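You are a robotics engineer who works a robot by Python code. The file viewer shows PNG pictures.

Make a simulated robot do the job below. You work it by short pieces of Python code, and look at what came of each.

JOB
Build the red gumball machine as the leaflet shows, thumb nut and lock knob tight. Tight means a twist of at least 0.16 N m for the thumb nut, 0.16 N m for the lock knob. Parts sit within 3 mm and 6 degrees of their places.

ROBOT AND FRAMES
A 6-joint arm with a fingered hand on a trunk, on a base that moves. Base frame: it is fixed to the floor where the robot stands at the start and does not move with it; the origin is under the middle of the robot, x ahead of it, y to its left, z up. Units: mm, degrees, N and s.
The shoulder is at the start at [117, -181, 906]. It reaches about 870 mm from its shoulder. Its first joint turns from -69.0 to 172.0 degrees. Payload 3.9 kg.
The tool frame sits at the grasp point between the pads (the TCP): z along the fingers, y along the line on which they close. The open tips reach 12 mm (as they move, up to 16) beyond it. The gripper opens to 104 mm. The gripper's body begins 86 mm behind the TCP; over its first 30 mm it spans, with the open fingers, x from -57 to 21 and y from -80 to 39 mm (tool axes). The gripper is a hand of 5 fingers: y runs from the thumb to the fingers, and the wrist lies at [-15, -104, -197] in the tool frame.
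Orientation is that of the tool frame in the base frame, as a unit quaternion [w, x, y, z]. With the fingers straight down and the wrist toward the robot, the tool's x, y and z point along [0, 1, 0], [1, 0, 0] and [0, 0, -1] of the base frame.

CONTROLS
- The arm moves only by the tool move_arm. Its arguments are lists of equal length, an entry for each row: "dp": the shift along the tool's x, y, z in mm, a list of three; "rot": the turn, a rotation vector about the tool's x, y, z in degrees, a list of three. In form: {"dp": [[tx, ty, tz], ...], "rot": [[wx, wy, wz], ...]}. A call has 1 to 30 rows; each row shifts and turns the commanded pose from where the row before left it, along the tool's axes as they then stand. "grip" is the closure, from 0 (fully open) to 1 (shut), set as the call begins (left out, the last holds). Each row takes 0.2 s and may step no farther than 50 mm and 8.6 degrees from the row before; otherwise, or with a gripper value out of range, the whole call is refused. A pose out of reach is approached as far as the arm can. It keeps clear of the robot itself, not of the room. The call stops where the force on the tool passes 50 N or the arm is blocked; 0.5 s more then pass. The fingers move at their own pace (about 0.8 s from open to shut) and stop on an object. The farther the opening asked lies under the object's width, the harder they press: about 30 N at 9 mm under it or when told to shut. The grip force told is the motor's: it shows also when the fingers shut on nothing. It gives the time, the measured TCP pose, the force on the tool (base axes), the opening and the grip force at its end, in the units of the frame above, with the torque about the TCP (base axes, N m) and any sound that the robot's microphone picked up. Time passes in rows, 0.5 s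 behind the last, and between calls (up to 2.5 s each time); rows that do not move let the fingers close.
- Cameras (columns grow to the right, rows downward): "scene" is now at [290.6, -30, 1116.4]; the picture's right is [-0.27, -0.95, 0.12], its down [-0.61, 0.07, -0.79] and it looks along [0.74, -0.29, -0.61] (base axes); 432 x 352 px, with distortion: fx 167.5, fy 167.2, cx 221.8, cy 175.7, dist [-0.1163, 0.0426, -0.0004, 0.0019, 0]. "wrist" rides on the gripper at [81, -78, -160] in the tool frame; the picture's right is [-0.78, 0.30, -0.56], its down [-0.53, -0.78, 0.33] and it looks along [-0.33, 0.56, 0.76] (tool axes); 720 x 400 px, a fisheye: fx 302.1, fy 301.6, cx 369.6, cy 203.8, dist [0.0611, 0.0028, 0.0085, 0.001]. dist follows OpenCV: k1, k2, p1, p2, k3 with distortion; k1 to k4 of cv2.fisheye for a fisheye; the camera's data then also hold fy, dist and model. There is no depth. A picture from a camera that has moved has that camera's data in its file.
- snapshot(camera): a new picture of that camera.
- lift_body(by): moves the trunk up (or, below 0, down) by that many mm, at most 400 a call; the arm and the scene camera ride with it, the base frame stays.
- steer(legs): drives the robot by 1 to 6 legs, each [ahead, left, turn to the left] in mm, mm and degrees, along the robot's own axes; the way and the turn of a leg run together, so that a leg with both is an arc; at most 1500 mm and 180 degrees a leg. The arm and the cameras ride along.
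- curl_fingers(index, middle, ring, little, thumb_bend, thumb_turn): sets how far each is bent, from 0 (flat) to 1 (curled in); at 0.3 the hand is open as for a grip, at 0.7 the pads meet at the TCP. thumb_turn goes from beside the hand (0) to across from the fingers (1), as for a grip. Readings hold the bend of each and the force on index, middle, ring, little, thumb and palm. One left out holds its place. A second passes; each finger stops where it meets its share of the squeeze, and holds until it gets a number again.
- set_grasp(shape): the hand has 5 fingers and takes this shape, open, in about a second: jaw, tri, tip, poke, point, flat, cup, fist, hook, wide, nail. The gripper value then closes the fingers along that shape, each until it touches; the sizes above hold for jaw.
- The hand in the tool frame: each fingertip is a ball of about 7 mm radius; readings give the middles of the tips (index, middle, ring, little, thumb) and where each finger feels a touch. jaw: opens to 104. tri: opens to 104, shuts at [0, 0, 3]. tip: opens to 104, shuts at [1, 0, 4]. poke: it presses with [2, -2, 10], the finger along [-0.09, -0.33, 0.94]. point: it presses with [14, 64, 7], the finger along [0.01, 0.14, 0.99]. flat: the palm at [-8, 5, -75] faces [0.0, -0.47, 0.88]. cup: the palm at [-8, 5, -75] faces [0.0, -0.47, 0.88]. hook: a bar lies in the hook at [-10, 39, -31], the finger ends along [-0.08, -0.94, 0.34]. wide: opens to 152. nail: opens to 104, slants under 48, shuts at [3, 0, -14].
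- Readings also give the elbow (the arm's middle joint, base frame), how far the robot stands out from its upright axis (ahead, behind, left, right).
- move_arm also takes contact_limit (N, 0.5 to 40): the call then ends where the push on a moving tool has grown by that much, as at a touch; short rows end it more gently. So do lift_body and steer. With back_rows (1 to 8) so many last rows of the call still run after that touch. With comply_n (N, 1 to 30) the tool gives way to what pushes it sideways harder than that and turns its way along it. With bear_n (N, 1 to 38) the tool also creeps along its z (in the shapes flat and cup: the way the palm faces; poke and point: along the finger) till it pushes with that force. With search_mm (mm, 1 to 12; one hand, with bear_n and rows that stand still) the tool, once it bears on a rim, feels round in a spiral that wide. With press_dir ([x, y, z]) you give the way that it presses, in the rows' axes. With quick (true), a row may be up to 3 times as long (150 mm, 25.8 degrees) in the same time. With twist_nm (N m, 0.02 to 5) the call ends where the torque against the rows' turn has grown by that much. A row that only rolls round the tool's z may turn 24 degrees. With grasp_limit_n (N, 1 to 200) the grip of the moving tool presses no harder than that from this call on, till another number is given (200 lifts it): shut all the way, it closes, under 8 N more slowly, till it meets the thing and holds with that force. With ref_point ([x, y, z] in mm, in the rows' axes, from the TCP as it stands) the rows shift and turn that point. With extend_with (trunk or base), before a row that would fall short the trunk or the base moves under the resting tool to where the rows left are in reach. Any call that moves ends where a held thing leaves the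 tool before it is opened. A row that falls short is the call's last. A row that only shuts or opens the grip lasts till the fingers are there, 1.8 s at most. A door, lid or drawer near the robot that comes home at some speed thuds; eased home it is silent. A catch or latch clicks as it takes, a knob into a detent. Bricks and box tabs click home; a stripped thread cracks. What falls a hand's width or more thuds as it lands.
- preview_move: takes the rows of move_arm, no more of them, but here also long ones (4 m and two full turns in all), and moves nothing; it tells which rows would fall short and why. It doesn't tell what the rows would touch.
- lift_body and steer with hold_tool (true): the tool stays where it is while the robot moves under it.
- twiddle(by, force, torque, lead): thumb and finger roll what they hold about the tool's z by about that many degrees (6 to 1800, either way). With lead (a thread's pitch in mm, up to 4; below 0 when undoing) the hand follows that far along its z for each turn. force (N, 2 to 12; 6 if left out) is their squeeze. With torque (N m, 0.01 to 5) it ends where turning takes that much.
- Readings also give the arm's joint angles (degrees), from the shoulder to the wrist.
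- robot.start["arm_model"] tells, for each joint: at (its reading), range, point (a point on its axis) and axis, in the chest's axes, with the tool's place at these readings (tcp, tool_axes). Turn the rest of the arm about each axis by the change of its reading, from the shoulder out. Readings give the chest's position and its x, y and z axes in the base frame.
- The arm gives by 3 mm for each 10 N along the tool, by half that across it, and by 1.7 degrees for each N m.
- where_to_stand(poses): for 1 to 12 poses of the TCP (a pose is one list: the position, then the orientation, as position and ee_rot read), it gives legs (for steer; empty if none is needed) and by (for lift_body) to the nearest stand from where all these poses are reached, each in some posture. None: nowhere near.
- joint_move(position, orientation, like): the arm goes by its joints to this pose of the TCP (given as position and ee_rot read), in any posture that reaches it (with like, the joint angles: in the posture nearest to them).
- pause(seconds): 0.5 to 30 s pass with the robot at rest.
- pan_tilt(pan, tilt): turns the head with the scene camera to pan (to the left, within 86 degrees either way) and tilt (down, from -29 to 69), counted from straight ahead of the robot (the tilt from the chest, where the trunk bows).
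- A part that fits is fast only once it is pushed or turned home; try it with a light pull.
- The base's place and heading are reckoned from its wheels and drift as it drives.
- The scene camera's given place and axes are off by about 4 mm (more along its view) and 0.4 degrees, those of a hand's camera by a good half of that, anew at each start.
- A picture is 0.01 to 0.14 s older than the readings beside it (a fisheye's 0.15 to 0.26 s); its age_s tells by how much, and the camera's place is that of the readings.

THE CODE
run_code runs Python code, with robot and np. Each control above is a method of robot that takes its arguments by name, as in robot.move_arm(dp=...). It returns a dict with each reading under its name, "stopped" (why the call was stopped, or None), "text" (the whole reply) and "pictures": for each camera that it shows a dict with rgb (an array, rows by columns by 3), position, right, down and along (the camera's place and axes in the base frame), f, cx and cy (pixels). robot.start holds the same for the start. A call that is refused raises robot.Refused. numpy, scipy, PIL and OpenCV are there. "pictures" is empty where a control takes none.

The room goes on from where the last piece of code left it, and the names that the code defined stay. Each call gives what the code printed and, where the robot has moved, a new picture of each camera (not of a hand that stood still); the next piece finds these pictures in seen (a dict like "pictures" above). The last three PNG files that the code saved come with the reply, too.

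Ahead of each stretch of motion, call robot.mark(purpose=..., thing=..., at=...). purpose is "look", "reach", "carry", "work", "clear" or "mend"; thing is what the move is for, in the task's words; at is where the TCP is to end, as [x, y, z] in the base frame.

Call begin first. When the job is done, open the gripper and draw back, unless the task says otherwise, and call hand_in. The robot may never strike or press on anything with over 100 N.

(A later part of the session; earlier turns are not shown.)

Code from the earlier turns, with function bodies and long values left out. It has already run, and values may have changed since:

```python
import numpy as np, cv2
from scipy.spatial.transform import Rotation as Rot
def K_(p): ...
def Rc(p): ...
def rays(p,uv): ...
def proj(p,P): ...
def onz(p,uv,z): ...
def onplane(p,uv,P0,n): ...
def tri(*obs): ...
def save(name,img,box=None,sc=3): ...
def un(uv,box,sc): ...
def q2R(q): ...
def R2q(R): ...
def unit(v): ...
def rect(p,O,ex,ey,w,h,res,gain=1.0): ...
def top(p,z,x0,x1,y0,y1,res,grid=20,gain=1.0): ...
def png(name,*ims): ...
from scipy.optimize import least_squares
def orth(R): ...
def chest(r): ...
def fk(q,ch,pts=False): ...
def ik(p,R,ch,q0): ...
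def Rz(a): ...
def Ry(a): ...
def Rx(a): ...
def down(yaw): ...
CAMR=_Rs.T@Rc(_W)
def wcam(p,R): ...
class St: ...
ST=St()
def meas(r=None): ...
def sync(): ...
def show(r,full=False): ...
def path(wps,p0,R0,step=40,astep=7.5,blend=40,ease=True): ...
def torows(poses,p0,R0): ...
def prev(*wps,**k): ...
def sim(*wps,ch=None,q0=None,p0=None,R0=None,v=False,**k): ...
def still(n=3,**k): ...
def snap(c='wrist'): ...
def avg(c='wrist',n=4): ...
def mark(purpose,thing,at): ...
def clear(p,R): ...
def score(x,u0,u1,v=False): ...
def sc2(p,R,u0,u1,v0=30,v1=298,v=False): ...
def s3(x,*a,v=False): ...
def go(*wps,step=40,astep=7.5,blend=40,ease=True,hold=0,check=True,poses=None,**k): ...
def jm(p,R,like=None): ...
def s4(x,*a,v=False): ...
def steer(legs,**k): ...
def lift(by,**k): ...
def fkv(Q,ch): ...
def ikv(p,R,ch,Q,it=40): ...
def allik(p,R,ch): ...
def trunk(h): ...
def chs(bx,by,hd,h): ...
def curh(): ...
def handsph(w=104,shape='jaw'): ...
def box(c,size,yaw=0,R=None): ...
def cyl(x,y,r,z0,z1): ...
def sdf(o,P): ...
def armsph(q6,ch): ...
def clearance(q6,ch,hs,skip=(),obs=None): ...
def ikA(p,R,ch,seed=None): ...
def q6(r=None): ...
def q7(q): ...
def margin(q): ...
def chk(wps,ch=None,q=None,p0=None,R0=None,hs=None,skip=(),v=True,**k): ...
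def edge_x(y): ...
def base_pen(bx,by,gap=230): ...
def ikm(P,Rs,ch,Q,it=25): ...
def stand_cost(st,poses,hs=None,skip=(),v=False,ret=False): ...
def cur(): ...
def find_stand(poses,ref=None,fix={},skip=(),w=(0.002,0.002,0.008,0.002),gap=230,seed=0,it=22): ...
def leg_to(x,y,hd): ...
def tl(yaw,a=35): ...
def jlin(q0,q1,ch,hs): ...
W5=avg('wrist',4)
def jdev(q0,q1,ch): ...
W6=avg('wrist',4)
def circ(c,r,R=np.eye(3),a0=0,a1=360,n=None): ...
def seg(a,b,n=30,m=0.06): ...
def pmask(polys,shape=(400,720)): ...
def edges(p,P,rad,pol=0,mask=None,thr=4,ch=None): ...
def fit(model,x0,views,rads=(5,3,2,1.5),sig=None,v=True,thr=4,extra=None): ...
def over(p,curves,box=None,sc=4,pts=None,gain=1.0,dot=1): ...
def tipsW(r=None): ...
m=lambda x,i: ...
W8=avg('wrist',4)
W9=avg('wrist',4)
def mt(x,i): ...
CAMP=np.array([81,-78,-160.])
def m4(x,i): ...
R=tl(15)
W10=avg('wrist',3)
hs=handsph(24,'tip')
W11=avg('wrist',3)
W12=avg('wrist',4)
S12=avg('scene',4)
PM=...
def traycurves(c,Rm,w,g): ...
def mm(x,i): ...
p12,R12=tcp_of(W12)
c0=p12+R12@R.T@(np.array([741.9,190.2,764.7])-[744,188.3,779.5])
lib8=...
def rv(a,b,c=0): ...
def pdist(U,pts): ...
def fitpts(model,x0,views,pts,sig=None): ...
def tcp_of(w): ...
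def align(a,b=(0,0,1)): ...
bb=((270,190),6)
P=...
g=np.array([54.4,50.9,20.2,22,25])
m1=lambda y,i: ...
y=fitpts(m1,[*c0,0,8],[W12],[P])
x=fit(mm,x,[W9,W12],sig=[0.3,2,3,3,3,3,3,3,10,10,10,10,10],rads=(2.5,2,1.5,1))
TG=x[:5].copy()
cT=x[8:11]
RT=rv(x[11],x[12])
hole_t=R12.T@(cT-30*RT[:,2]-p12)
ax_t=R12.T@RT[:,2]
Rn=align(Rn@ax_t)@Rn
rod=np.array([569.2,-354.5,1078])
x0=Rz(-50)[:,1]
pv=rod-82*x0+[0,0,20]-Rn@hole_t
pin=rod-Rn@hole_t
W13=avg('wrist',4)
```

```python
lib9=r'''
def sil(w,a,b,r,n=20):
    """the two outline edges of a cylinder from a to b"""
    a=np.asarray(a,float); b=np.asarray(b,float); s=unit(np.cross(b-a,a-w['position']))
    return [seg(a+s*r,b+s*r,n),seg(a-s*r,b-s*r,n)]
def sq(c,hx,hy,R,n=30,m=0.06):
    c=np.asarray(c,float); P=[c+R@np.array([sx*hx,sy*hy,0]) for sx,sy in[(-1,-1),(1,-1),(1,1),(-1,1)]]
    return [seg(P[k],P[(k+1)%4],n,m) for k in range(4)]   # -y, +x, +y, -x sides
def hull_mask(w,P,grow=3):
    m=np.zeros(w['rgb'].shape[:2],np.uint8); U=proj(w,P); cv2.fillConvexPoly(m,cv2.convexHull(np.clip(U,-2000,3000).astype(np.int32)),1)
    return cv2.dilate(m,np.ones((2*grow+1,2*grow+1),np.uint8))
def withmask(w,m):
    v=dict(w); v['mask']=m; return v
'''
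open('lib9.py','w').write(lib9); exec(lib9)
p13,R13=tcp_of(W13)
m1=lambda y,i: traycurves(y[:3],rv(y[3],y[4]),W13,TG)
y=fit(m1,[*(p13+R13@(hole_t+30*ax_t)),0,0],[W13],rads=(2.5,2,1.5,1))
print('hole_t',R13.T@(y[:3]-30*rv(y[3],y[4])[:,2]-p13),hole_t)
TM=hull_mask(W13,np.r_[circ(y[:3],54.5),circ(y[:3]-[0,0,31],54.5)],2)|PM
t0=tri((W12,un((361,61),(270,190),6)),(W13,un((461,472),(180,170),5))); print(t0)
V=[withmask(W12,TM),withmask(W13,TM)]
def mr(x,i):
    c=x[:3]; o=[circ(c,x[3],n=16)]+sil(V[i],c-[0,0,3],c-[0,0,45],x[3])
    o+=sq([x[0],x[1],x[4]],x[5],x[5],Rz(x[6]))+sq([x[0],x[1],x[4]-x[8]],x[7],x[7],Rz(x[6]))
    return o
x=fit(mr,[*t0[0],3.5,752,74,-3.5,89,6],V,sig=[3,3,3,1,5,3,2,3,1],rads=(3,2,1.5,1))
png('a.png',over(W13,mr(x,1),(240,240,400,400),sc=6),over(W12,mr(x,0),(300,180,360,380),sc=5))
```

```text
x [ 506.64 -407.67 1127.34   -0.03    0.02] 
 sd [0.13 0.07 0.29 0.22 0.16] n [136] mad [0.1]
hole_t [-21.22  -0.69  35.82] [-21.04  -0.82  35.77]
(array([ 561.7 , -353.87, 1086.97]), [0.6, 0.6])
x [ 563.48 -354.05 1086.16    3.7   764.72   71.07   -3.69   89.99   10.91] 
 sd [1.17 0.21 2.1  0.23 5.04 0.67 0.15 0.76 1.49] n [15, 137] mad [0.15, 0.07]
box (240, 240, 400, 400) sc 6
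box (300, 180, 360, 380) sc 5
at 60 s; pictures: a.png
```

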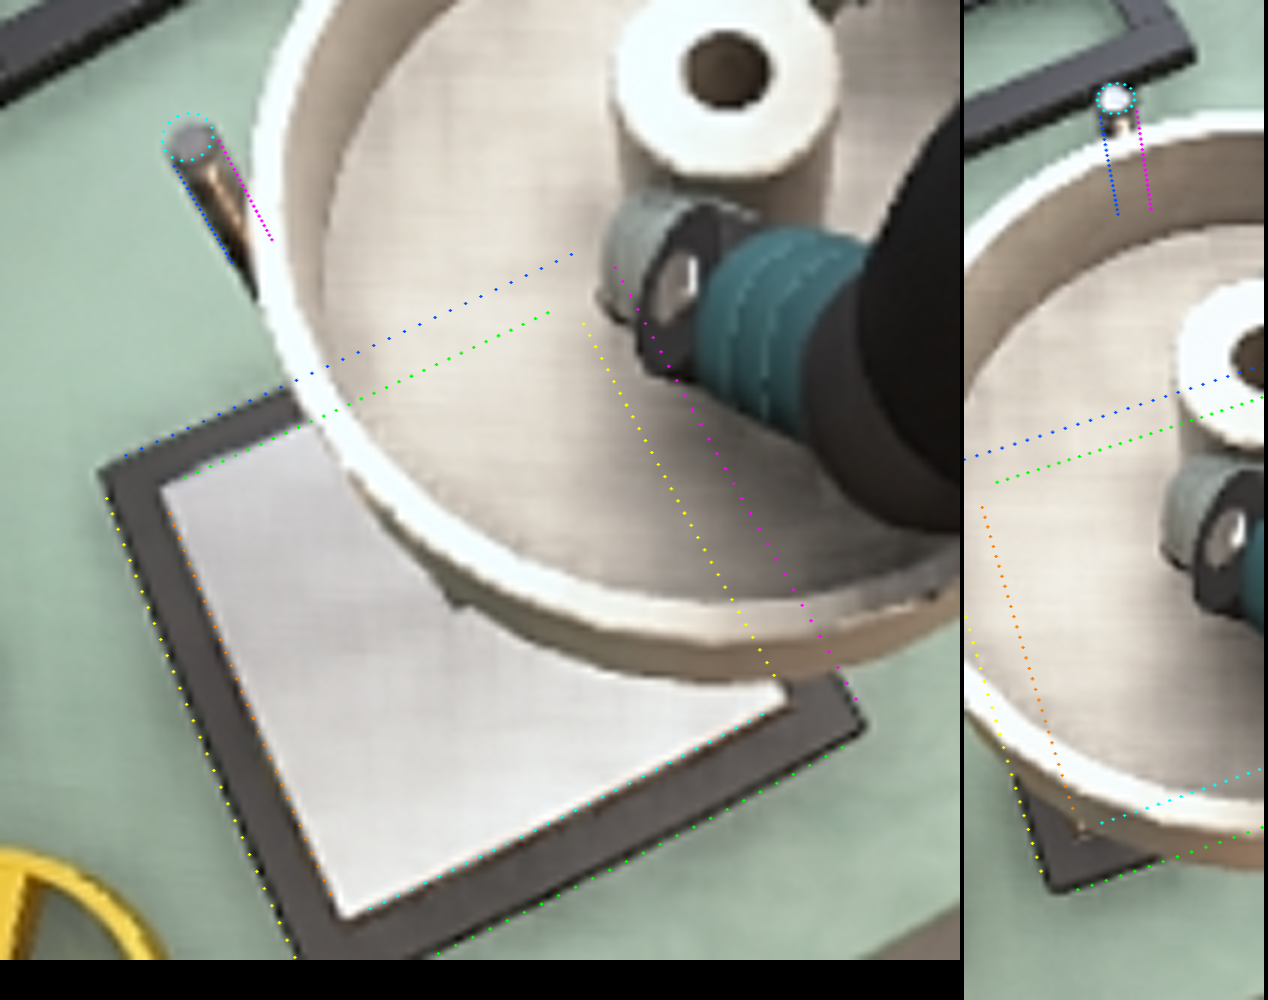

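```python
print('err13',p13-ST.p,np.degrees(Rot.from_matrix(R13@ST.R.T).as_rotvec()))
hole_t=R13.T@(y[:3]-30*rv(y[3],y[4])[:,2]-p13)
print(onz(W13,un((461,472),(180,170),5),1081.5),onz(W12,un((361,61),(270,190),6),1081.5))
rod=np.array([565.4,-353.9,1081.5])
def actual():
    w=snap(); p,R=tcp_of(w); print('actual',p,'err',p-ST.p,np.degrees(Rot.from_matrix(R@ST.R.T).as_rotvec())); return p,R
pin=rod-R13@hole_t
mark('carry','tray',pin+[0,0,8])
go((pin+[0,0,17],Rn),(pin+[0,0,8],Rn),step=20,blend=8,hold=1)
p,R_=actual(); print('hole',p+R_@hole_t)
```

```text
err13 [ 0.37 -0.47 -0.52] [0.22 0.16 0.27]
[ 564.2  -354.09 1081.5 ] [ 566.28 -354.41 1081.5 ]
t 61.9 stop None | p [ 563.8 -354.9 1131.4] err [0.64 0.34 0.34] rerr [0.18 0.2  0.29] | F [0.4, -0.1, 0.1] M [-0.03, 0.01, 0.0] | w 14.0 gf 20.2 [19.0, 0.1, 0.1, 0.1, 19.0, 0.0] | q [65.3, 12.8, 0.0, 89.6, 24.4, -101.0, 39.4]
   > touch: [[1.0, 10.3, 4.2], -, -, -, [1.7, -11.7, 3.0]]
   > joints allow a turn about the tool's z of: [40.0, -100.0]
actual [ 564.88 -355.74 1131.47] err [ 1.72 -0.5   0.41] [0.11 0.18 0.19]
hole [ 567.11 -354.48 1089.91]
at 62 s; pictures: scene, wrist
```

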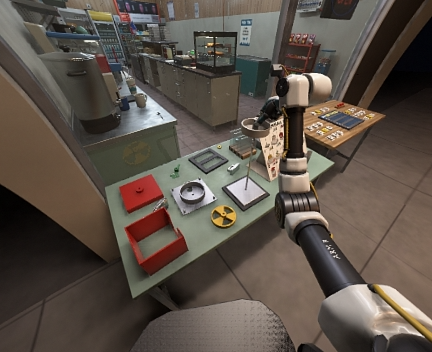

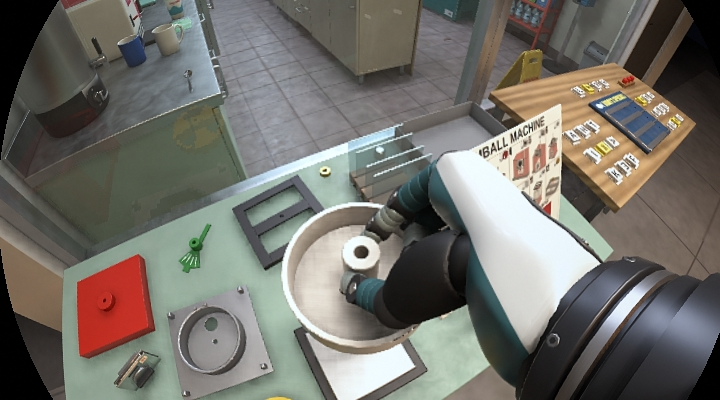

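```python
W14=avg('wrist',4)
V=[withmask(W12,TM),withmask(W13,TM),withmask(W14,TM)]
def mr(x,i):
    c=x[:3]; o=[circ(c,x[3],n=16)]+sil(V[i],c-[0,0,3],c-[0,0,45],x[3])
    o+=sq([x[0],x[1],x[4]],x[5],x[5],Rz(x[6]))
    a=sq([x[0],x[1],x[4]-x[8]],x[7],x[7],Rz(x[6])); b=sq([x[0],x[1],x[4]-x[8]-10],x[7],x[7],Rz(x[6]))
    return o+[a[0],a[1],a[2],b[3]]
x=fit(mr,[564.5,-354,1083,3.7,757,72,-3.6,90,8],V,sig=[3,3,5,1,10,3,2,3,3],rads=(3,2,1.5,1))
png('a.png',over(W14,mr(x,2),(270,290,440,400),sc=6))
def mdeck(x,i): return sq(x[:3],x[3],x[3],Rz(x[4]))
d0=onz(W13,un((20,787),(180,170),5),745); print(d0)
xd=fit(mdeck,[*d0,89,-6],V,rads=(5,3,2,1.5,1))
png('b.png',*[over(v,mdeck(xd,0),sc=4) for v in V])
```

```text
x [ 561.62 -353.51 1088.82    3.04  770.1    69.69   -3.75   88.02    7.47] 
 sd [0.42 0.16 0.71 0.17 1.88 0.29 0.12 0.32 1.34] n [24, 136, 66] mad [0.14, 0.05, 0.1]
box (270, 290, 440, 400) sc 6
[ 713.05 -122.61  745.  ]
x [ 704.58 -129.67  762.56   88.24   -6.39] 
 sd [1.04 0.78 2.02 0.35 0.14] n [83, 103, 55] mad [0.11, 0.09, 0.28]
box (171, 217, 283, 338) sc 4
box (127, 260, 248, 397) sc 4
box (151, 272, 286, 400) sc 4
at 62 s; pictures: a.png, b.png
```

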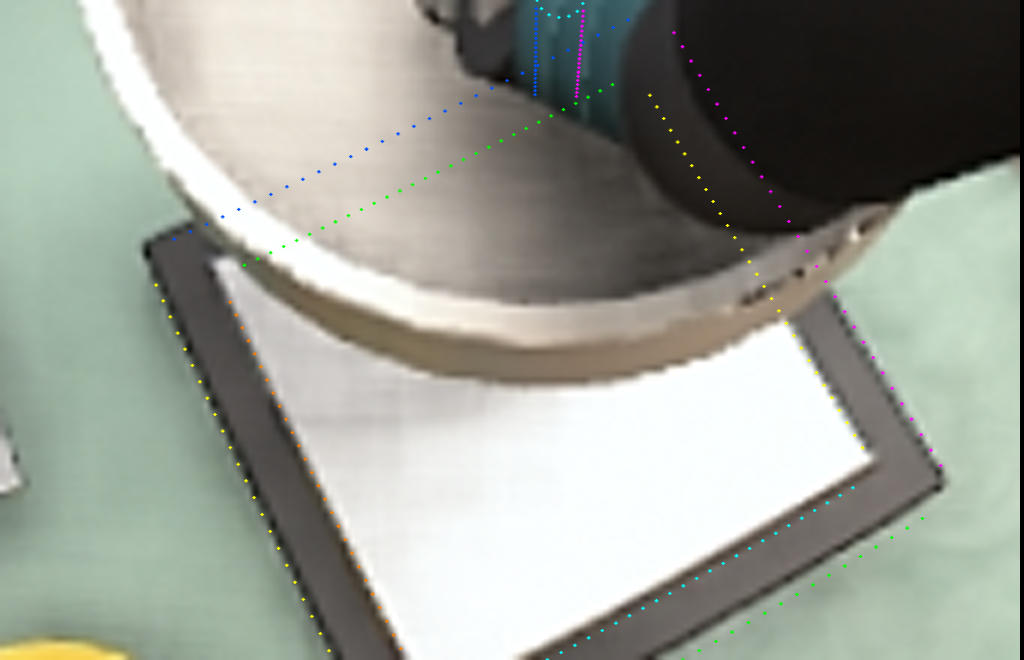

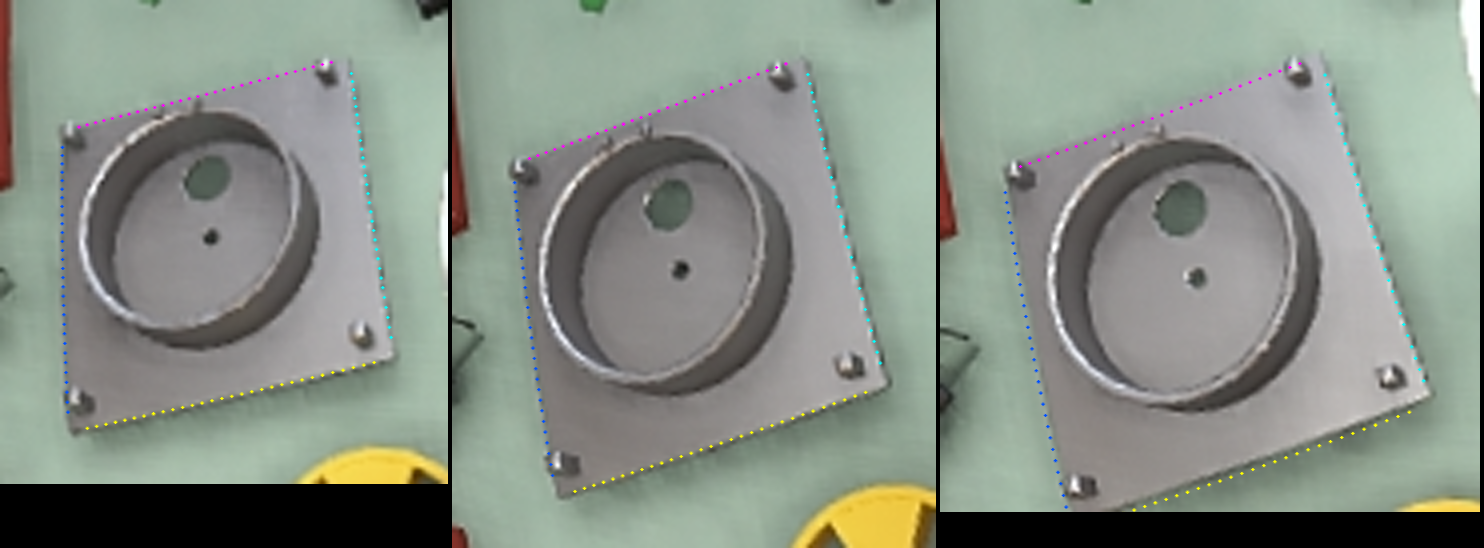

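```python
lib10=r'''
_sift=cv2.SIFT_create(contrastThreshold=0.015)
def feats(w,mask=None):
    g=cv2.cvtColor(w['rgb'],cv2.COLOR_RGB2GRAY); g=cv2.createCLAHE(2.0,(4,4)).apply(g)
    m=w.get('mask') if mask is None else mask
    M=None
    if m is not None:
        yy,xx=np.mgrid[:g.shape[0],:g.shape[1]]
        M=((cv2.dilate(m,np.ones((13,13),np.uint8))==0)&(np.hypot(xx-w['cx'],yy-w['cy'])<350)).astype(np.uint8)
    k,d=_sift.detectAndCompute(g,M); return np.array([a.pt for a in k])-0.25,d
def match(a,b,fa=None,fb=None,tol=5):
    ua,da=fa or feats(a); ub,db=fb or feats(b); out=[]
    for m,n in cv2.BFMatcher().knnMatch(da,db,2):
        if m.distance<0.75*n.distance:
            ra=rays(a,ua[m.queryIdx])[0]; rb=rays(b,ub[m.trainIdx])[0]; t=unit(b['position']-a['position']); nn=unit(np.cross(t,ra))
            if abs(nn@rb)*300<tol: out.append((m.queryIdx,m.trainIdx))
    return np.array(out),ua,ub
def moved(w,dp,dr):
    """camera shifted by dp and turned by dr (degrees), both in base axes"""
    v=dict(w); M=rv(*dr)@Rc(w); v.update(position=w['position']+np.asarray(dp),right=M[:,0],down=M[:,1],along=M[:,2]); return v
def epi(a,b,ua,ub):
    ra=rays(a,ua); rb=rays(b,ub); t=unit(b['position']-a['position']); n=np.cross(t,ra); n/=np.linalg.norm(n,axis=1)[:,None]
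    return (n*rb).sum(1)*302
'''
open('lib10.py','w').write(lib10); exec(lib10)
W11m=withmask(W11,TM); W10m=withmask(W10,TM)
prs=[(V[0],V[1]),(V[1],V[2]),(V[0],V[2]),(W5,W6),(W6,W8),(W8,W9),(W9,W11m),(W5,W11m)]
MS=[]
for a,b in prs:
    mm_,ua,ub=match(a,b); ua=ua[mm_[:,0]]; ub=ub[mm_[:,1]]; MS.append((ua,ub)); e=epi(a,b,ua,ub)
    s=least_squares(lambda z:np.r_[epi(a,moved(b,z[:3],z[3:]),ua,ub),z[:3]/2*0.3],np.zeros(6),loss='cauchy',f_scale=0.4)
    print(len(e),'med',np.median(e).round(2),'mad',np.median(np.abs(e)).round(2),'-> dp,dr',s.x,'mad',np.median(np.abs(s.fun[:-3])).round(2))
```

```text
509 med 0.05 mad 0.29 -> dp,dr [ 0.51  0.32  0.73 -0.07  0.02  0.02] mad 0.2
506 med -0.27 mad 0.37 -> dp,dr [-0.87  1.15  2.91  0.12  0.04  0.16] mad 0.2
428 med -0.36 mad 0.61 -> dp,dr [0.19 0.26 3.29 0.05 0.08 0.13] mad 0.23
182 med 0.4 mad 0.62 -> dp,dr [ 0.18 -0.71 -0.01 -0.12  0.14  0.07] mad 0.3
87 med 0.03 mad 0.53 -> dp,dr [ 0.62  2.9  -0.06 -0.26  0.21 -0.07] mad 0.36
130 med -0.54 mad 0.68 -> dp,dr [ 0.38 -0.05  0.08 -0.1  -0.04 -0.13] mad 0.38
30 med -0.05 mad 0.19 -> dp,dr [-0.08  0.11 -0.    0.03 -0.12  0.13] mad 0.27
68 med -0.19 mad 0.35 -> dp,dr [-0.24  0.02  0.01  0.06 -0.05  0.07] mad 0.27
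at 62 s; pictures: none, as the robot has not moved
```

```python
lib11=r'''
def tracks(views,pairs=None,tol=5):
    F=[feats(v) for v in views]; par={}
    def find(a):
        while par.setdefault(a,a)!=a: a=par[a]
        return a
    n=len(views)
    for i,j in pairs or [(i,j) for i in range(n) for j in range(i+1,n)]:
        m,ua,ub=match(views[i],views[j],F[i],F[j],tol)
        for a,b in m: par[find((i,)+tuple(ua[a].round(2)))]=find((j,)+tuple(ub[b].round(2)))
    G={}
    for k in list(par): G.setdefault(find(k),[]).append(k)
    U=[]
    for g in G.values():
        if len(set(k[0] for k in g))==len(g):
            u=np.full((n,2),np.nan)
            for k in g: u[k[0]]=k[1:]
            U.append(u)
    return np.array(U)
def ba_res(views,U,ret=False):
    n=len(views); ok=~np.isnan(U[...,0]); D=np.zeros(U.shape[:2]+(3,))
    for i,v in enumerate(views): D[ok[:,i],i]=rays(v,U[ok[:,i],i])
    C=np.array([v['position'] for v in views]); c0=(ok@C)/ok.sum(1)[:,None]; B=c0[:,None]-C[None]
    d=D.sum(1); d/=np.linalg.norm(d,axis=1)[:,None]
    e1=np.cross(d,[0.3,0.5,0.81]); e1/=np.linalg.norm(e1,axis=1)[:,None]; e2=np.cross(d,e1)
    w=ok.astype(float)
    for it in range(2):
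        if it: w=ok/np.maximum(np.linalg.norm(d[:,None]+z[:,2,None,None]/500*B,axis=2),0.2)
        A=np.stack([np.cross(D,e1[:,None]),np.cross(D,e2[:,None]),np.cross(D,B)/500],-1)*w[...,None,None]; b=np.cross(D,d[:,None])*w[...,None]
        A2=A.reshape(len(U),-1,3); b2=b.reshape(len(U),-1)
        z=-np.linalg.solve(A2.transpose(0,2,1)@A2+1e-10*np.eye(3),(A2.transpose(0,2,1)@b2[...,None]))[...,0]
    r=((A@z[:,None,:,None])[...,0]+b)*302
    if ret: return c0+(d+z[:,:1]*e1+z[:,1:2]*e2)*(500/z[:,2:]),np.linalg.norm(r,axis=2).max(1)
    return r[ok].ravel()
def ba(views,U=None,sp=1.0,sr=0.13,fixed=(),intr=False,extra=None,v=True):
    if U is None: U=tracks(views)
    n=len(views); S=np.tile([sp]*3+[sr]*3,(n,1)).astype(float)
    for i in fixed: S[i]*=0.01
    def mk(x):
        o=[moved(w,x[6*i:6*i+3],x[6*i+3:6*i+6]) for i,w in enumerate(views)]
        if intr:
            for w in o: w.update(f=w['f']+x[-5],fy=w['fy']+x[-5]+x[-1],cx=w['cx']+x[-4],cy=w['cy']+x[-3],dist=w['dist']+[x[-2]/100,0,0,0])
        return o
    x=np.zeros(6*n+5*intr)
    for thr in(4,1.0,0.7):
        Uk=U[ba_res(mk(x),U,True)[1]<thr]
        def f(x):
            o=mk(x); r=ba_res(o,Uk)/0.35; r=np.sign(r)*np.sqrt(2*(np.sqrt(1+r*r)-1))
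            return np.concatenate([r,x[:6*n]/S.ravel(),x[6*n:]/3]+([extra(o)] if extra else []))
        s=least_squares(f,x,x_scale='jac',max_nfev=12,diff_step=None); x=s.x
    if v: print('tracks',len(Uk),'of',len(U),'rms',np.sqrt((ba_res(mk(x),Uk)**2).mean()).round(3)); print(x[:6*n].reshape(n,6),x[6*n:])
    return mk(x),Uk
'''
open('lib11.py','w').write(lib11); exec(lib11)
U3=tracks(V); V3,Uk=ba(V,U3); _=ba(V,U3,intr=True)
X,e=ba_res(V3,Uk,True); k=(X[:,0]>400)&(X[:,0]<1100)&(X[:,2]>650)&(X[:,2]<900)&(X[:,1]>-500)&(X[:,1]<250)
print(np.histogram(X[k,2],bins=np.arange(720,800,5)))
x=fit(mr,[564.5,-354,1083,3.7,757,72,-3.6,90,8],V3,sig=[3,3,5,1,10,3,2,3,3],rads=(3,2,1.5,1))
png('a.png',over(V3[2],mr(x,2),(270,290,440,400),sc=5),over(V3[1],mr(x,1),(240,240,400,400),sc=5))
```

```text
tracks 723 of 804 rms 0.125
[[-0.49  0.07 -1.15  0.   -0.01 -0.06]
 [ 0.88 -0.44 -0.77 -0.06  0.   -0.05]
 [-0.38  0.36  1.92  0.04  0.06  0.08]] []
tracks 726 of 804 rms 0.126
[[-0.56  0.16 -1.2  -0.06 -0.   -0.09]
 [ 0.91 -0.37 -0.76 -0.01 -0.01 -0.02]
 [-0.35  0.21  1.97  0.06  0.07  0.09]] [ 3.17  0.18  1.25  0.56 -0.58]
(array([2, 3, 4, 6, 6, 5, 5, 4, 1, 1, 1, 2, 2, 0, 0]), array([720, 725, 730, 735, 740, 745, 750, 755, 760, 765, 770, 775, 780, 785, 790, 795]))
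x [ 567.14 -354.76 1077.07    3.87  751.01   72.38   -3.68   91.42    8.56] 
 sd [0.33 0.12 0.76 0.13 1.78 0.25 0.12 0.29 1.44] n [13, 133, 93] mad [0.23, 0.05, 0.05]
box (270, 290, 440, 400) sc 5
box (240, 240, 400, 400) sc 5
at 62 s; pictures: a.png
```

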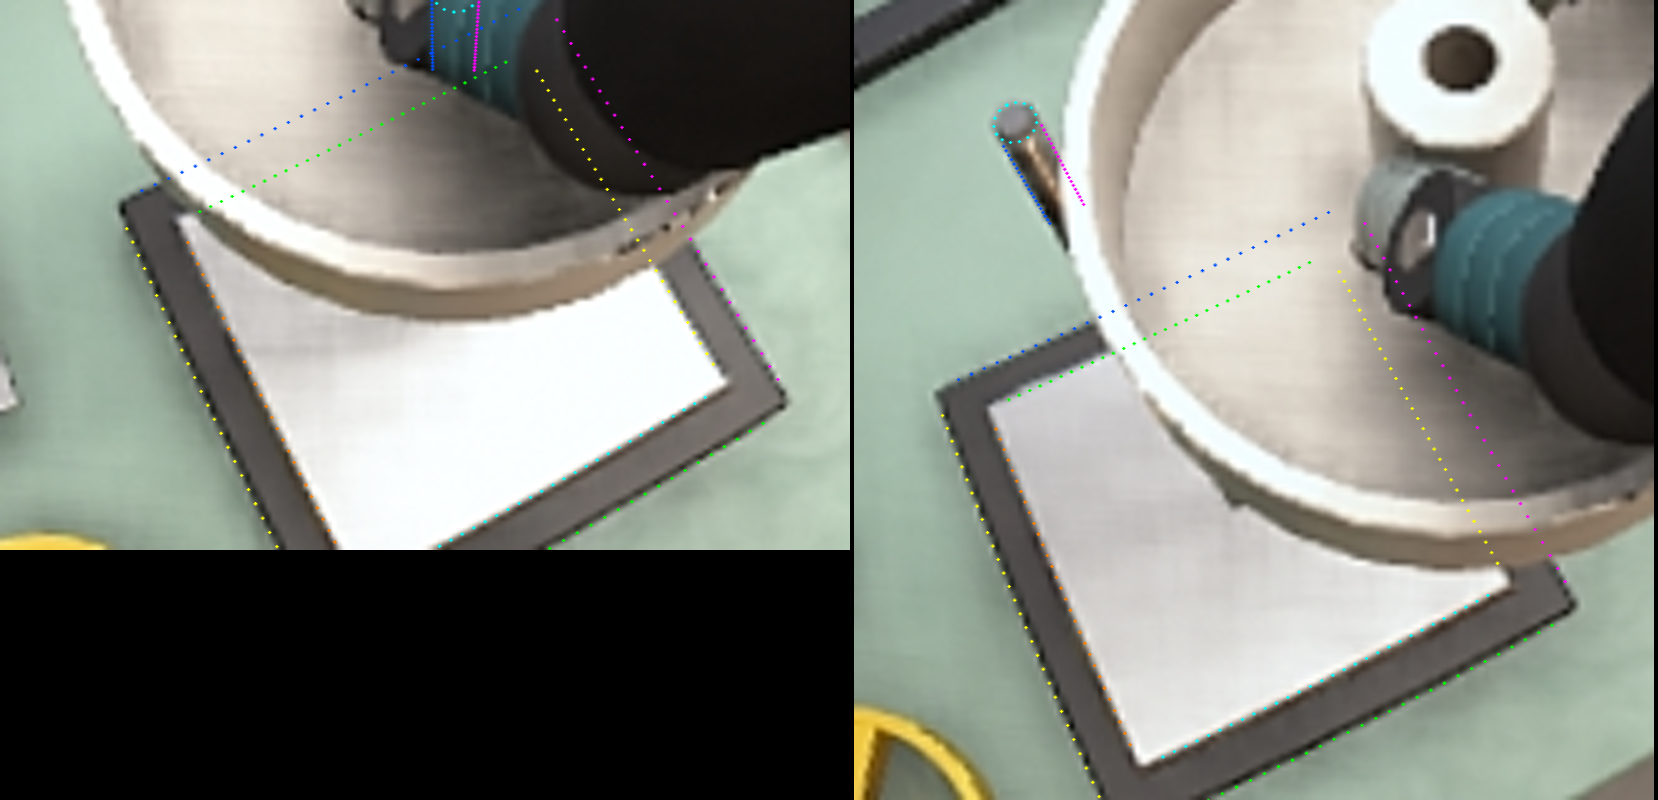

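```python
rod=x[:3].copy(); BASEFIT=x.copy()
m1=lambda y,i: traycurves(y[:3],rv(y[3],y[4]),V3[2],TG)
p14,R14=tcp_of(V3[2]); w=withmask(V3[2],PM)
y=fit(m1,[*(p14+R14@(hole_t+30*ax_t)),0,0],[w],rads=(2.5,2,1.5,1))
hole=y[:3]-30*rv(y[3],y[4])[:,2]; d=rod-hole; print('hole',hole,'d',d)
pa=ST.p+[d[0],d[1],d[2]+4]
mark('carry','tray',pa-[0,0,18])
poses=path([(pa,Rn)],ST.p,Rn,step=4,ease=False)+path([(pa-[0,0,18],Rn)],pa,Rn,step=1.3,ease=False)
r=go(poses=poses,contact_limit=3)
```

```text
x [ 566.36 -353.83 1121.79   -0.24    0.2 ] 
 sd [0.12 0.07 0.29 0.21 0.15] n [144] mad [0.13]
hole [ 566.26 -353.96 1091.79] d [  0.88  -0.8  -14.72]
t 65.8 stop None | p [ 563.9 -356.5 1103.5] err [-0.14 -0.46  1.16] rerr [0.18 0.2  0.29] | F [-0.2, 0.3, -0.2] M [-0.06, 0.01, -0.02] | w 14.0 gf 19.9 [19.0, 0.0, 0.1, 0.0, 18.9, 0.0] | q [61.3, 13.2, 0.0, 90.9, 24.7, -98.2, 39.1]
   > touch: [[1.2, 10.3, 4.1], -, -, -, [2.4, -12.2, 3.1]]
   > joints allow a turn about the tool's z of: [50.0, -100.0]
at 66 s; pictures: scene, wrist
```

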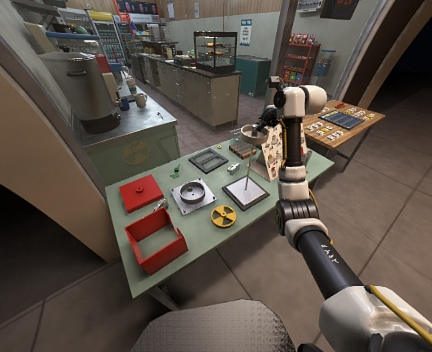

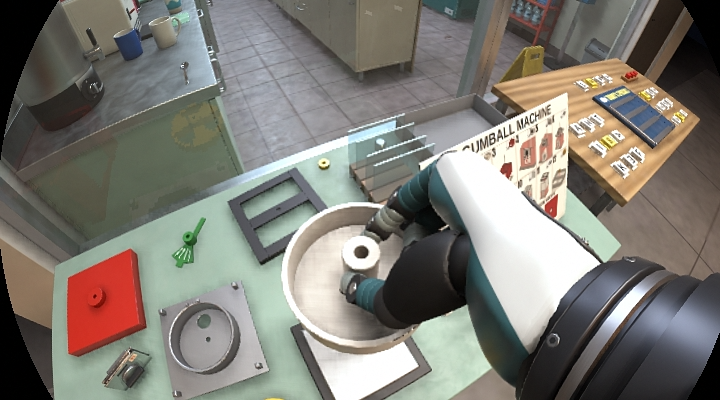

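```python
mark('carry','tray',ST.p-[0,0,90])
r=go((ST.p-[0,0,90],Rn),step=5,ease=False,contact_limit=5)
W15=avg('wrist',3); S15=avg('scene',3)
save('a.png',W15,(260,120,460,380),4); save('b.png',S15,(210,100,320,220),9)
```

```text
t 69.9 stop None | p [ 563.3 -356.2 1013.4] err [-0.74 -0.16  1.06] rerr [0.18 0.2  0.29] | F [1.0, -2.3, 0.8] M [0.04, 0.01, -0.01] | w 14.2 gf 20.2 [21.3, 0.1, 0.0, 0.1, 17.9, 0.0] | q [49.7, 13.7, 0.0, 93.0, 25.0, -88.8, 37.8]
   > touch: [[0.9, 9.8, 4.1], -, -, -, [1.9, -12.2, 2.9]]
   > joints allow a turn about the tool's z of: [70.0, -100.0]
at 70 s; pictures: scene, wrist, a.png, b.png
```

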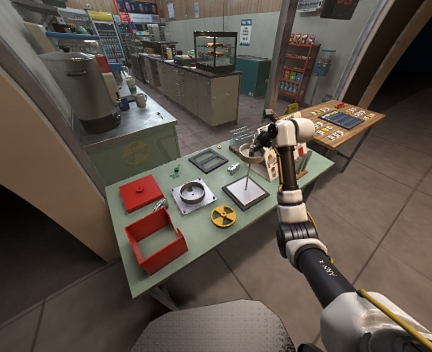

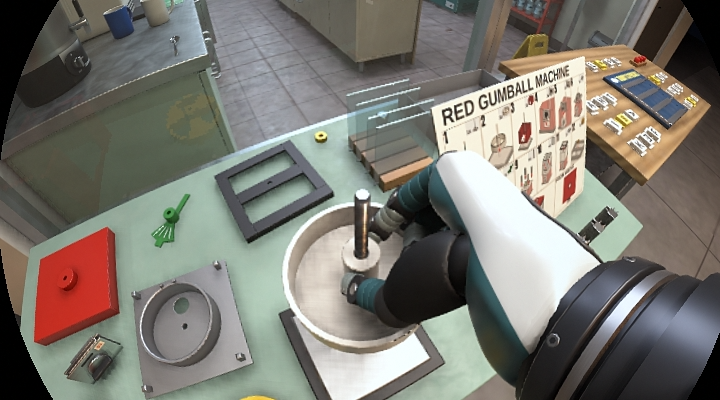

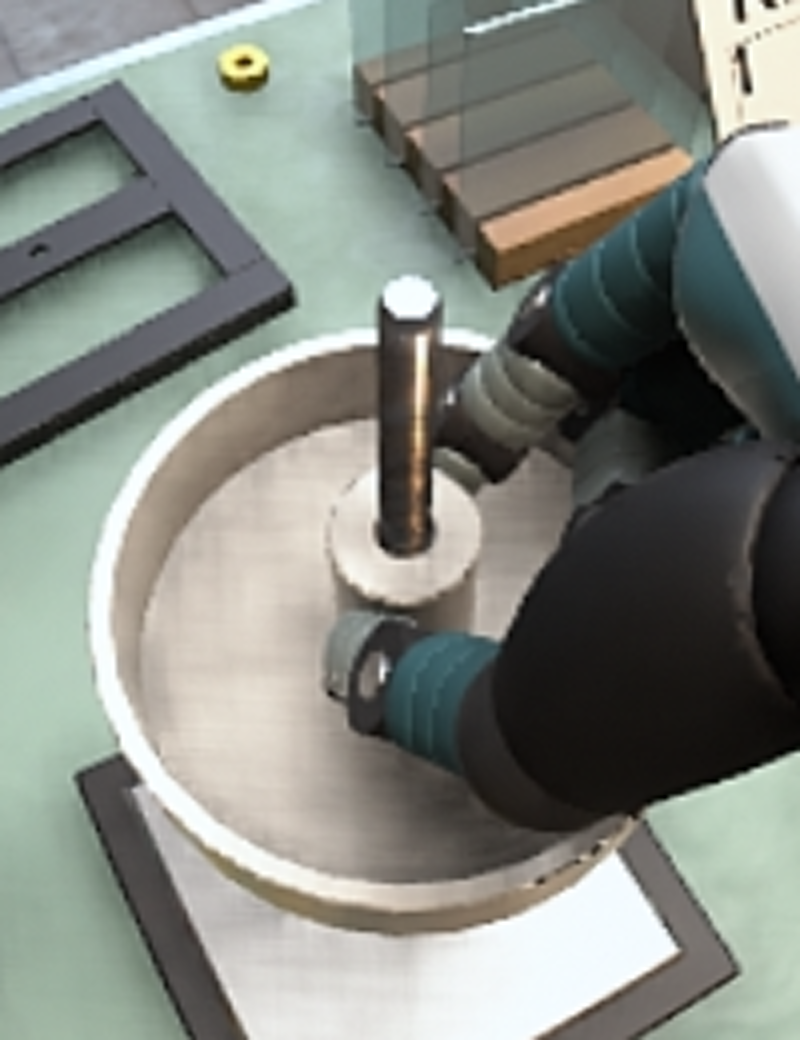

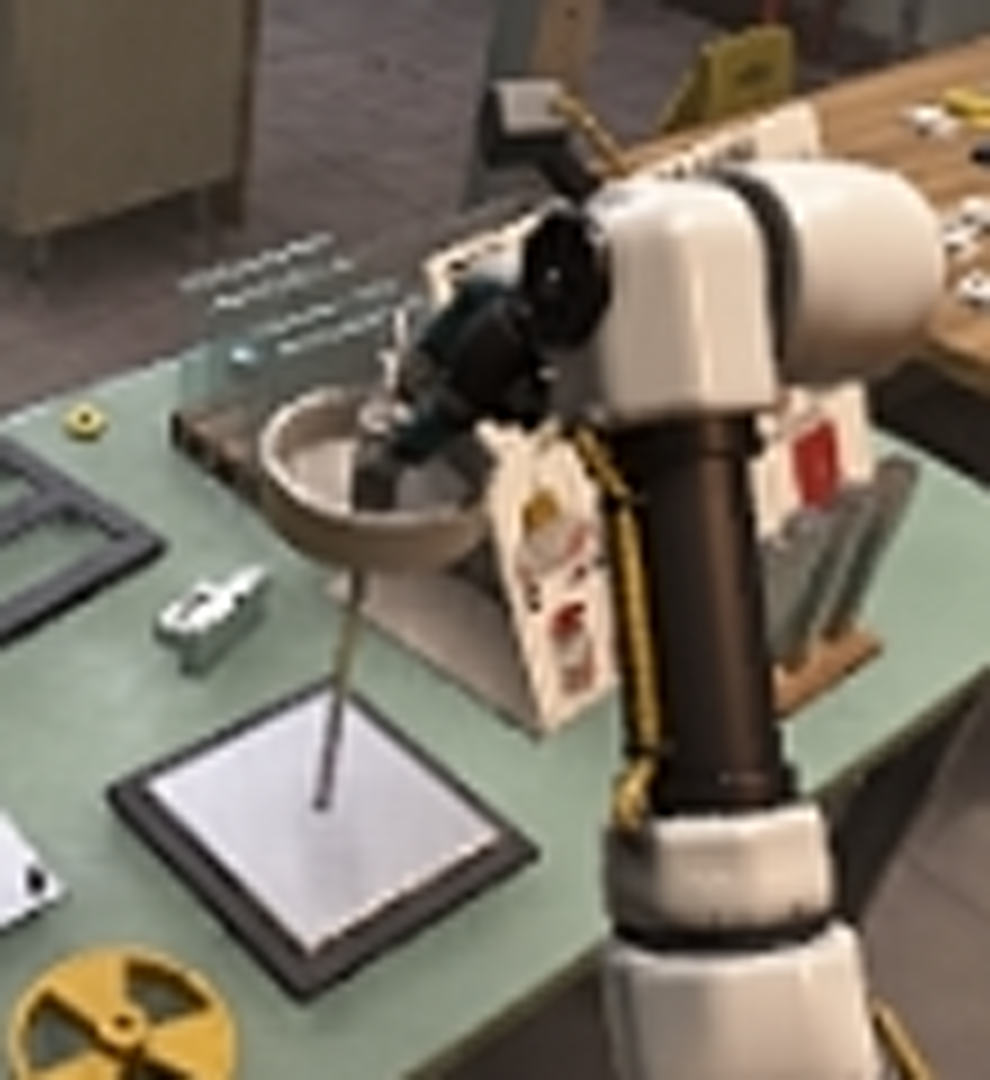

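```python
mark('carry','tray',ST.p-[0,0,222])
r=go((ST.p+[0.5,-1.2,-110],Rn),step=13,comply_n=1.5)
```

```text
t 72.3 stop None | p [ 562.4 -355.1  902.6] err [-2.14  2.14  0.26] rerr [0.29 0.23 0.32] | F [0.4, -1.6, 0.3] M [0.04, -0.02, 0.01] | w 15.0 gf 20.4 [20.2, 0.0, 0.0, 0.0, 18.9, 0.0] | q [39.0, 12.9, 0.0, 88.8, 24.8, -74.5, 33.8]
   > touch: [[0.9, 10.2, 2.9], -, -, -, [0.8, -12.1, 3.2]]
   > joints allow a turn about the tool's z of: [110.0, -90.0]
at 72 s; pictures: scene, wrist
```

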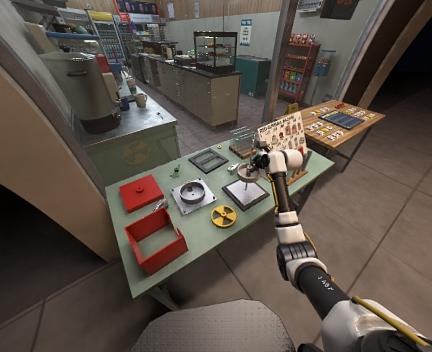

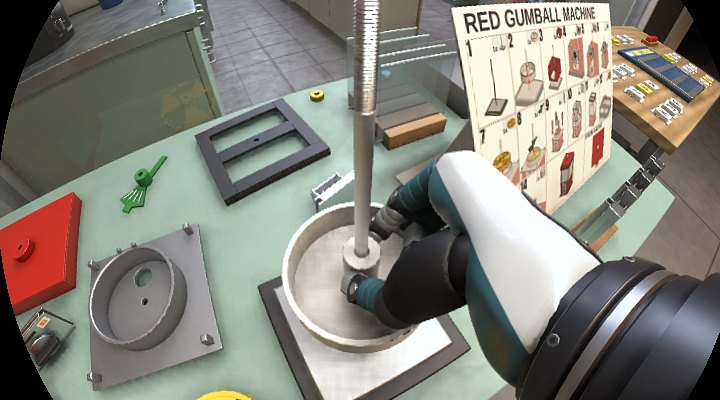

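```python
ST.R=Rn
r=go((ST.p+[0,-0.3,-97],Rn),step=13,comply_n=1.5); ST.R=Rn
r=go((ST.p-[0,0,25],Rn),step=1.6,ease=False,contact_limit=3); ST.R=Rn
W16=avg('wrist',3); S16=avg('scene',3); print(tcp_of(W16)[0])
save('a.png',W16,(200,120,520,400),4); save('b.png',S16,(210,140,320,220),9)
```

```text
t 74.6 stop None | p [ 563.7 -355.7  806.4] err [ 1.3 -0.3  0.8] rerr [0.08 0.16 0.25] | F [2.3, -0.7, 0.7] M [-0.02, -0.01, 0.01] | w 15.1 gf 19.4 [20.6, 0.0, 0.0, 0.0, 18.7, 0.0] | q [33.7, 11.4, 0.0, 79.2, 25.6, -60.6, 28.3]
   > touch: [[1.4, 10.7, 4.0], -, -, -, [0.5, -11.5, 2.6]]
   > joints allow a turn about the tool's z of: [100.0, -70.0]
t 76.5 stop stopped in row 7: the force on the tool changed by as much as was asked; the commanded pose now lies on the row's line, as far along as the tool got | p [ 562.9 -355.4  800.7] err [-0.8  0.3 19.3] rerr [0.18 0.2  0.29] | F [1.6, 0.7, 2.0] M [0.04, 0.01, 0.04] | w 15.3 gf 20.5 [20.6, 0.0, 0.0, 0.0, 19.3, 0.0] | q [33.7, 11.4, 0.0, 78.4, 25.8, -59.8, 27.8]
   > touch: [[1.0, 10.0, 4.1], -, -, -, [2.3, -11.8, 2.6]]
   > joints allow a turn about the tool's z of: [90.0, -70.0]
   > stopped in row 7: the force on the tool changed by as much as was asked; the commanded pose now lies on the row's line, as far along as the tool got
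[ 563.26 -355.83  799.87]
at 76 s; pictures: scene, wrist, a.png, b.png
```

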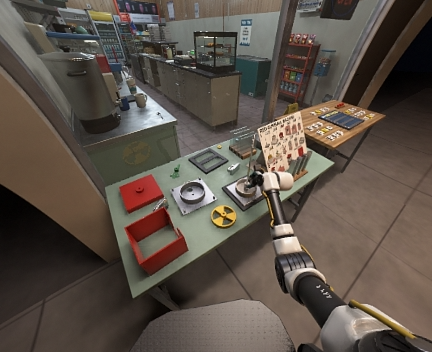

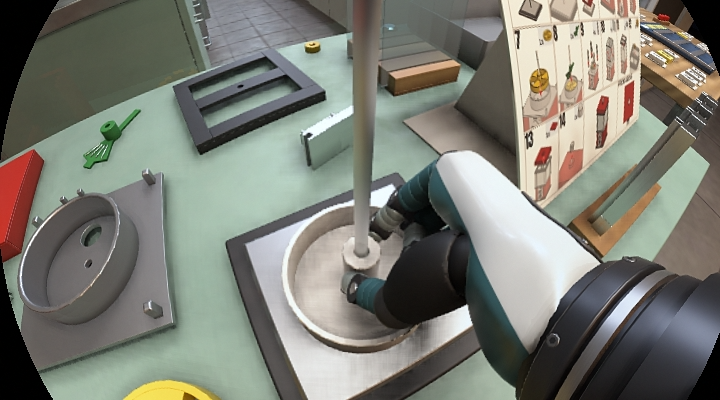

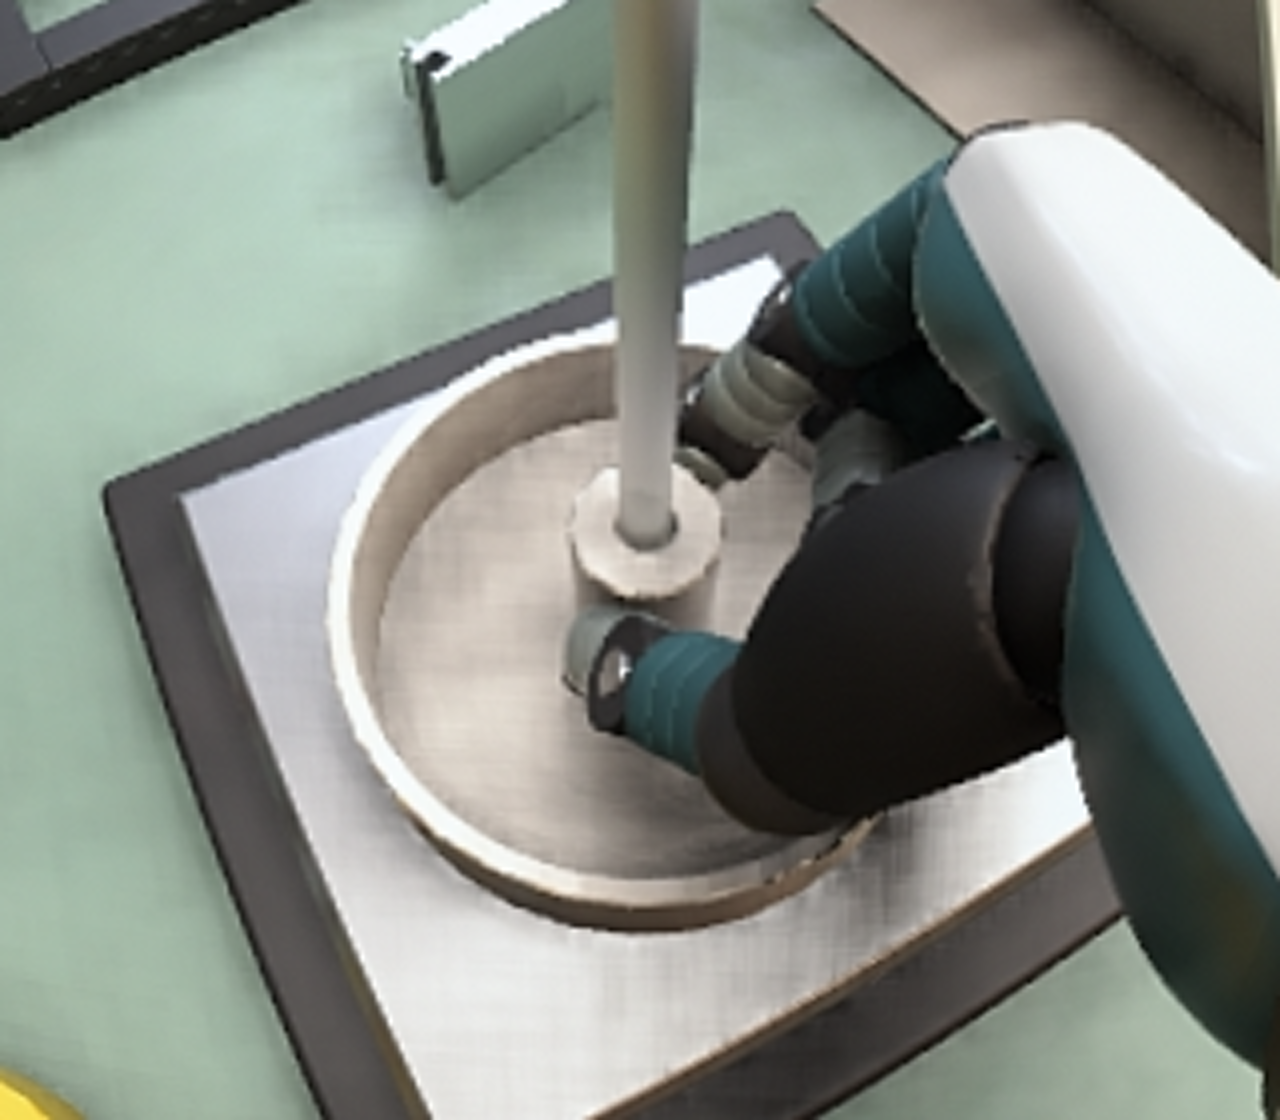

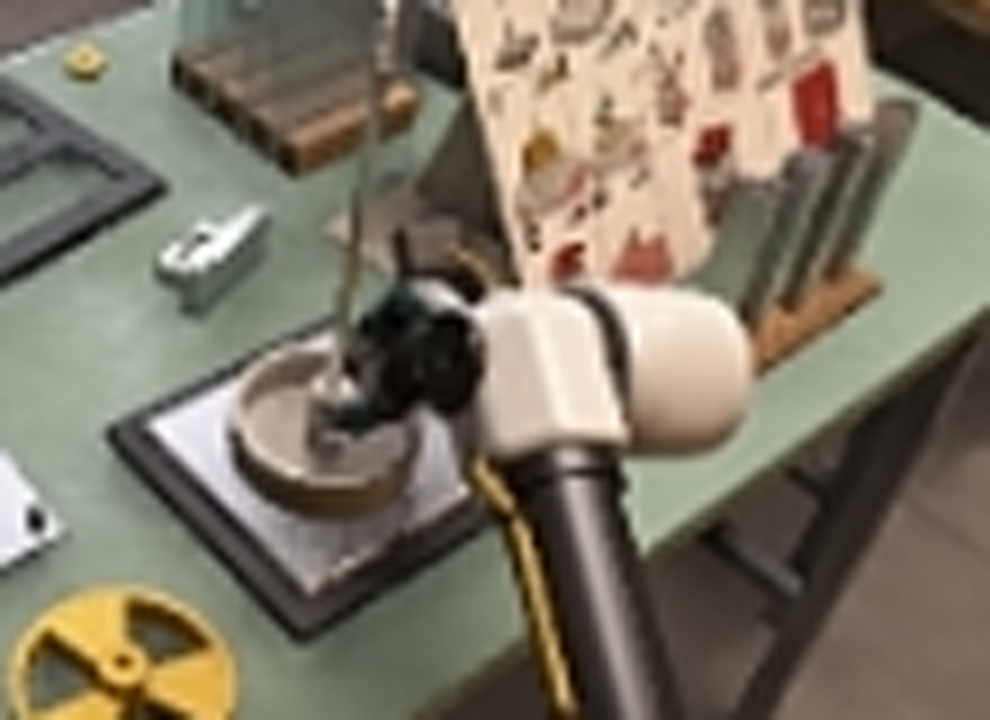

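```python
RM=pmask([[(350,0),(385,0),(372,260),(350,260)]])
w=withmask(W16,PM|RM); p16,R16=tcp_of(W16)
m1=lambda y,i: traycurves(y[:3],rv(y[3],y[4]),W16,TG)
y=fit(m1,[*(p16+R16@(hole_t+30*ax_t)),0,0],[w],rads=(2.5,2,1.5,1))
w=withmask(W16,TM|RM)
def mb(x,i):
    cx,cy,z,hp,yaw,hb,dz,tb=x
    a=sq([cx,cy,z],hp,hp,Rz(yaw)); b=sq([cx,cy,z-dz],hb,hb,Rz(yaw)); c=sq([cx,cy,z-dz-tb],hb,hb,Rz(yaw)); d=sq([cx,cy,z-dz],hp,hp,Rz(yaw))
    return [a[1],a[2],a[3],b[1],b[2],b[3],c[3],d[3],d[2]]
xb=fit(mb,[y[0],y[1],758,71.5,-3.7,90.3,9,11],[w],sig=[1,1,10,0.01,2,2,3,3],rads=(4,2.5,1.5,1))
png('a.png',over(W16,mb(xb,0),(210,160,490,400),sc=5,gain=1.4))
```

```text
x [ 565.69 -354.87  788.23   -0.1    -0.2 ] 
 sd [0.14 0.08 0.4  0.28 0.2 ] n [113] mad [0.09]
x [ 565.57 -354.94  760.92   71.5    -3.52   90.29   10.31    2.94] 
 sd [0.09 0.1  0.41 0.01 0.09 0.2  0.59 3.65] n [125] mad [0.09]
box (210, 160, 490, 400) sc 5
at 76 s; pictures: a.png
```

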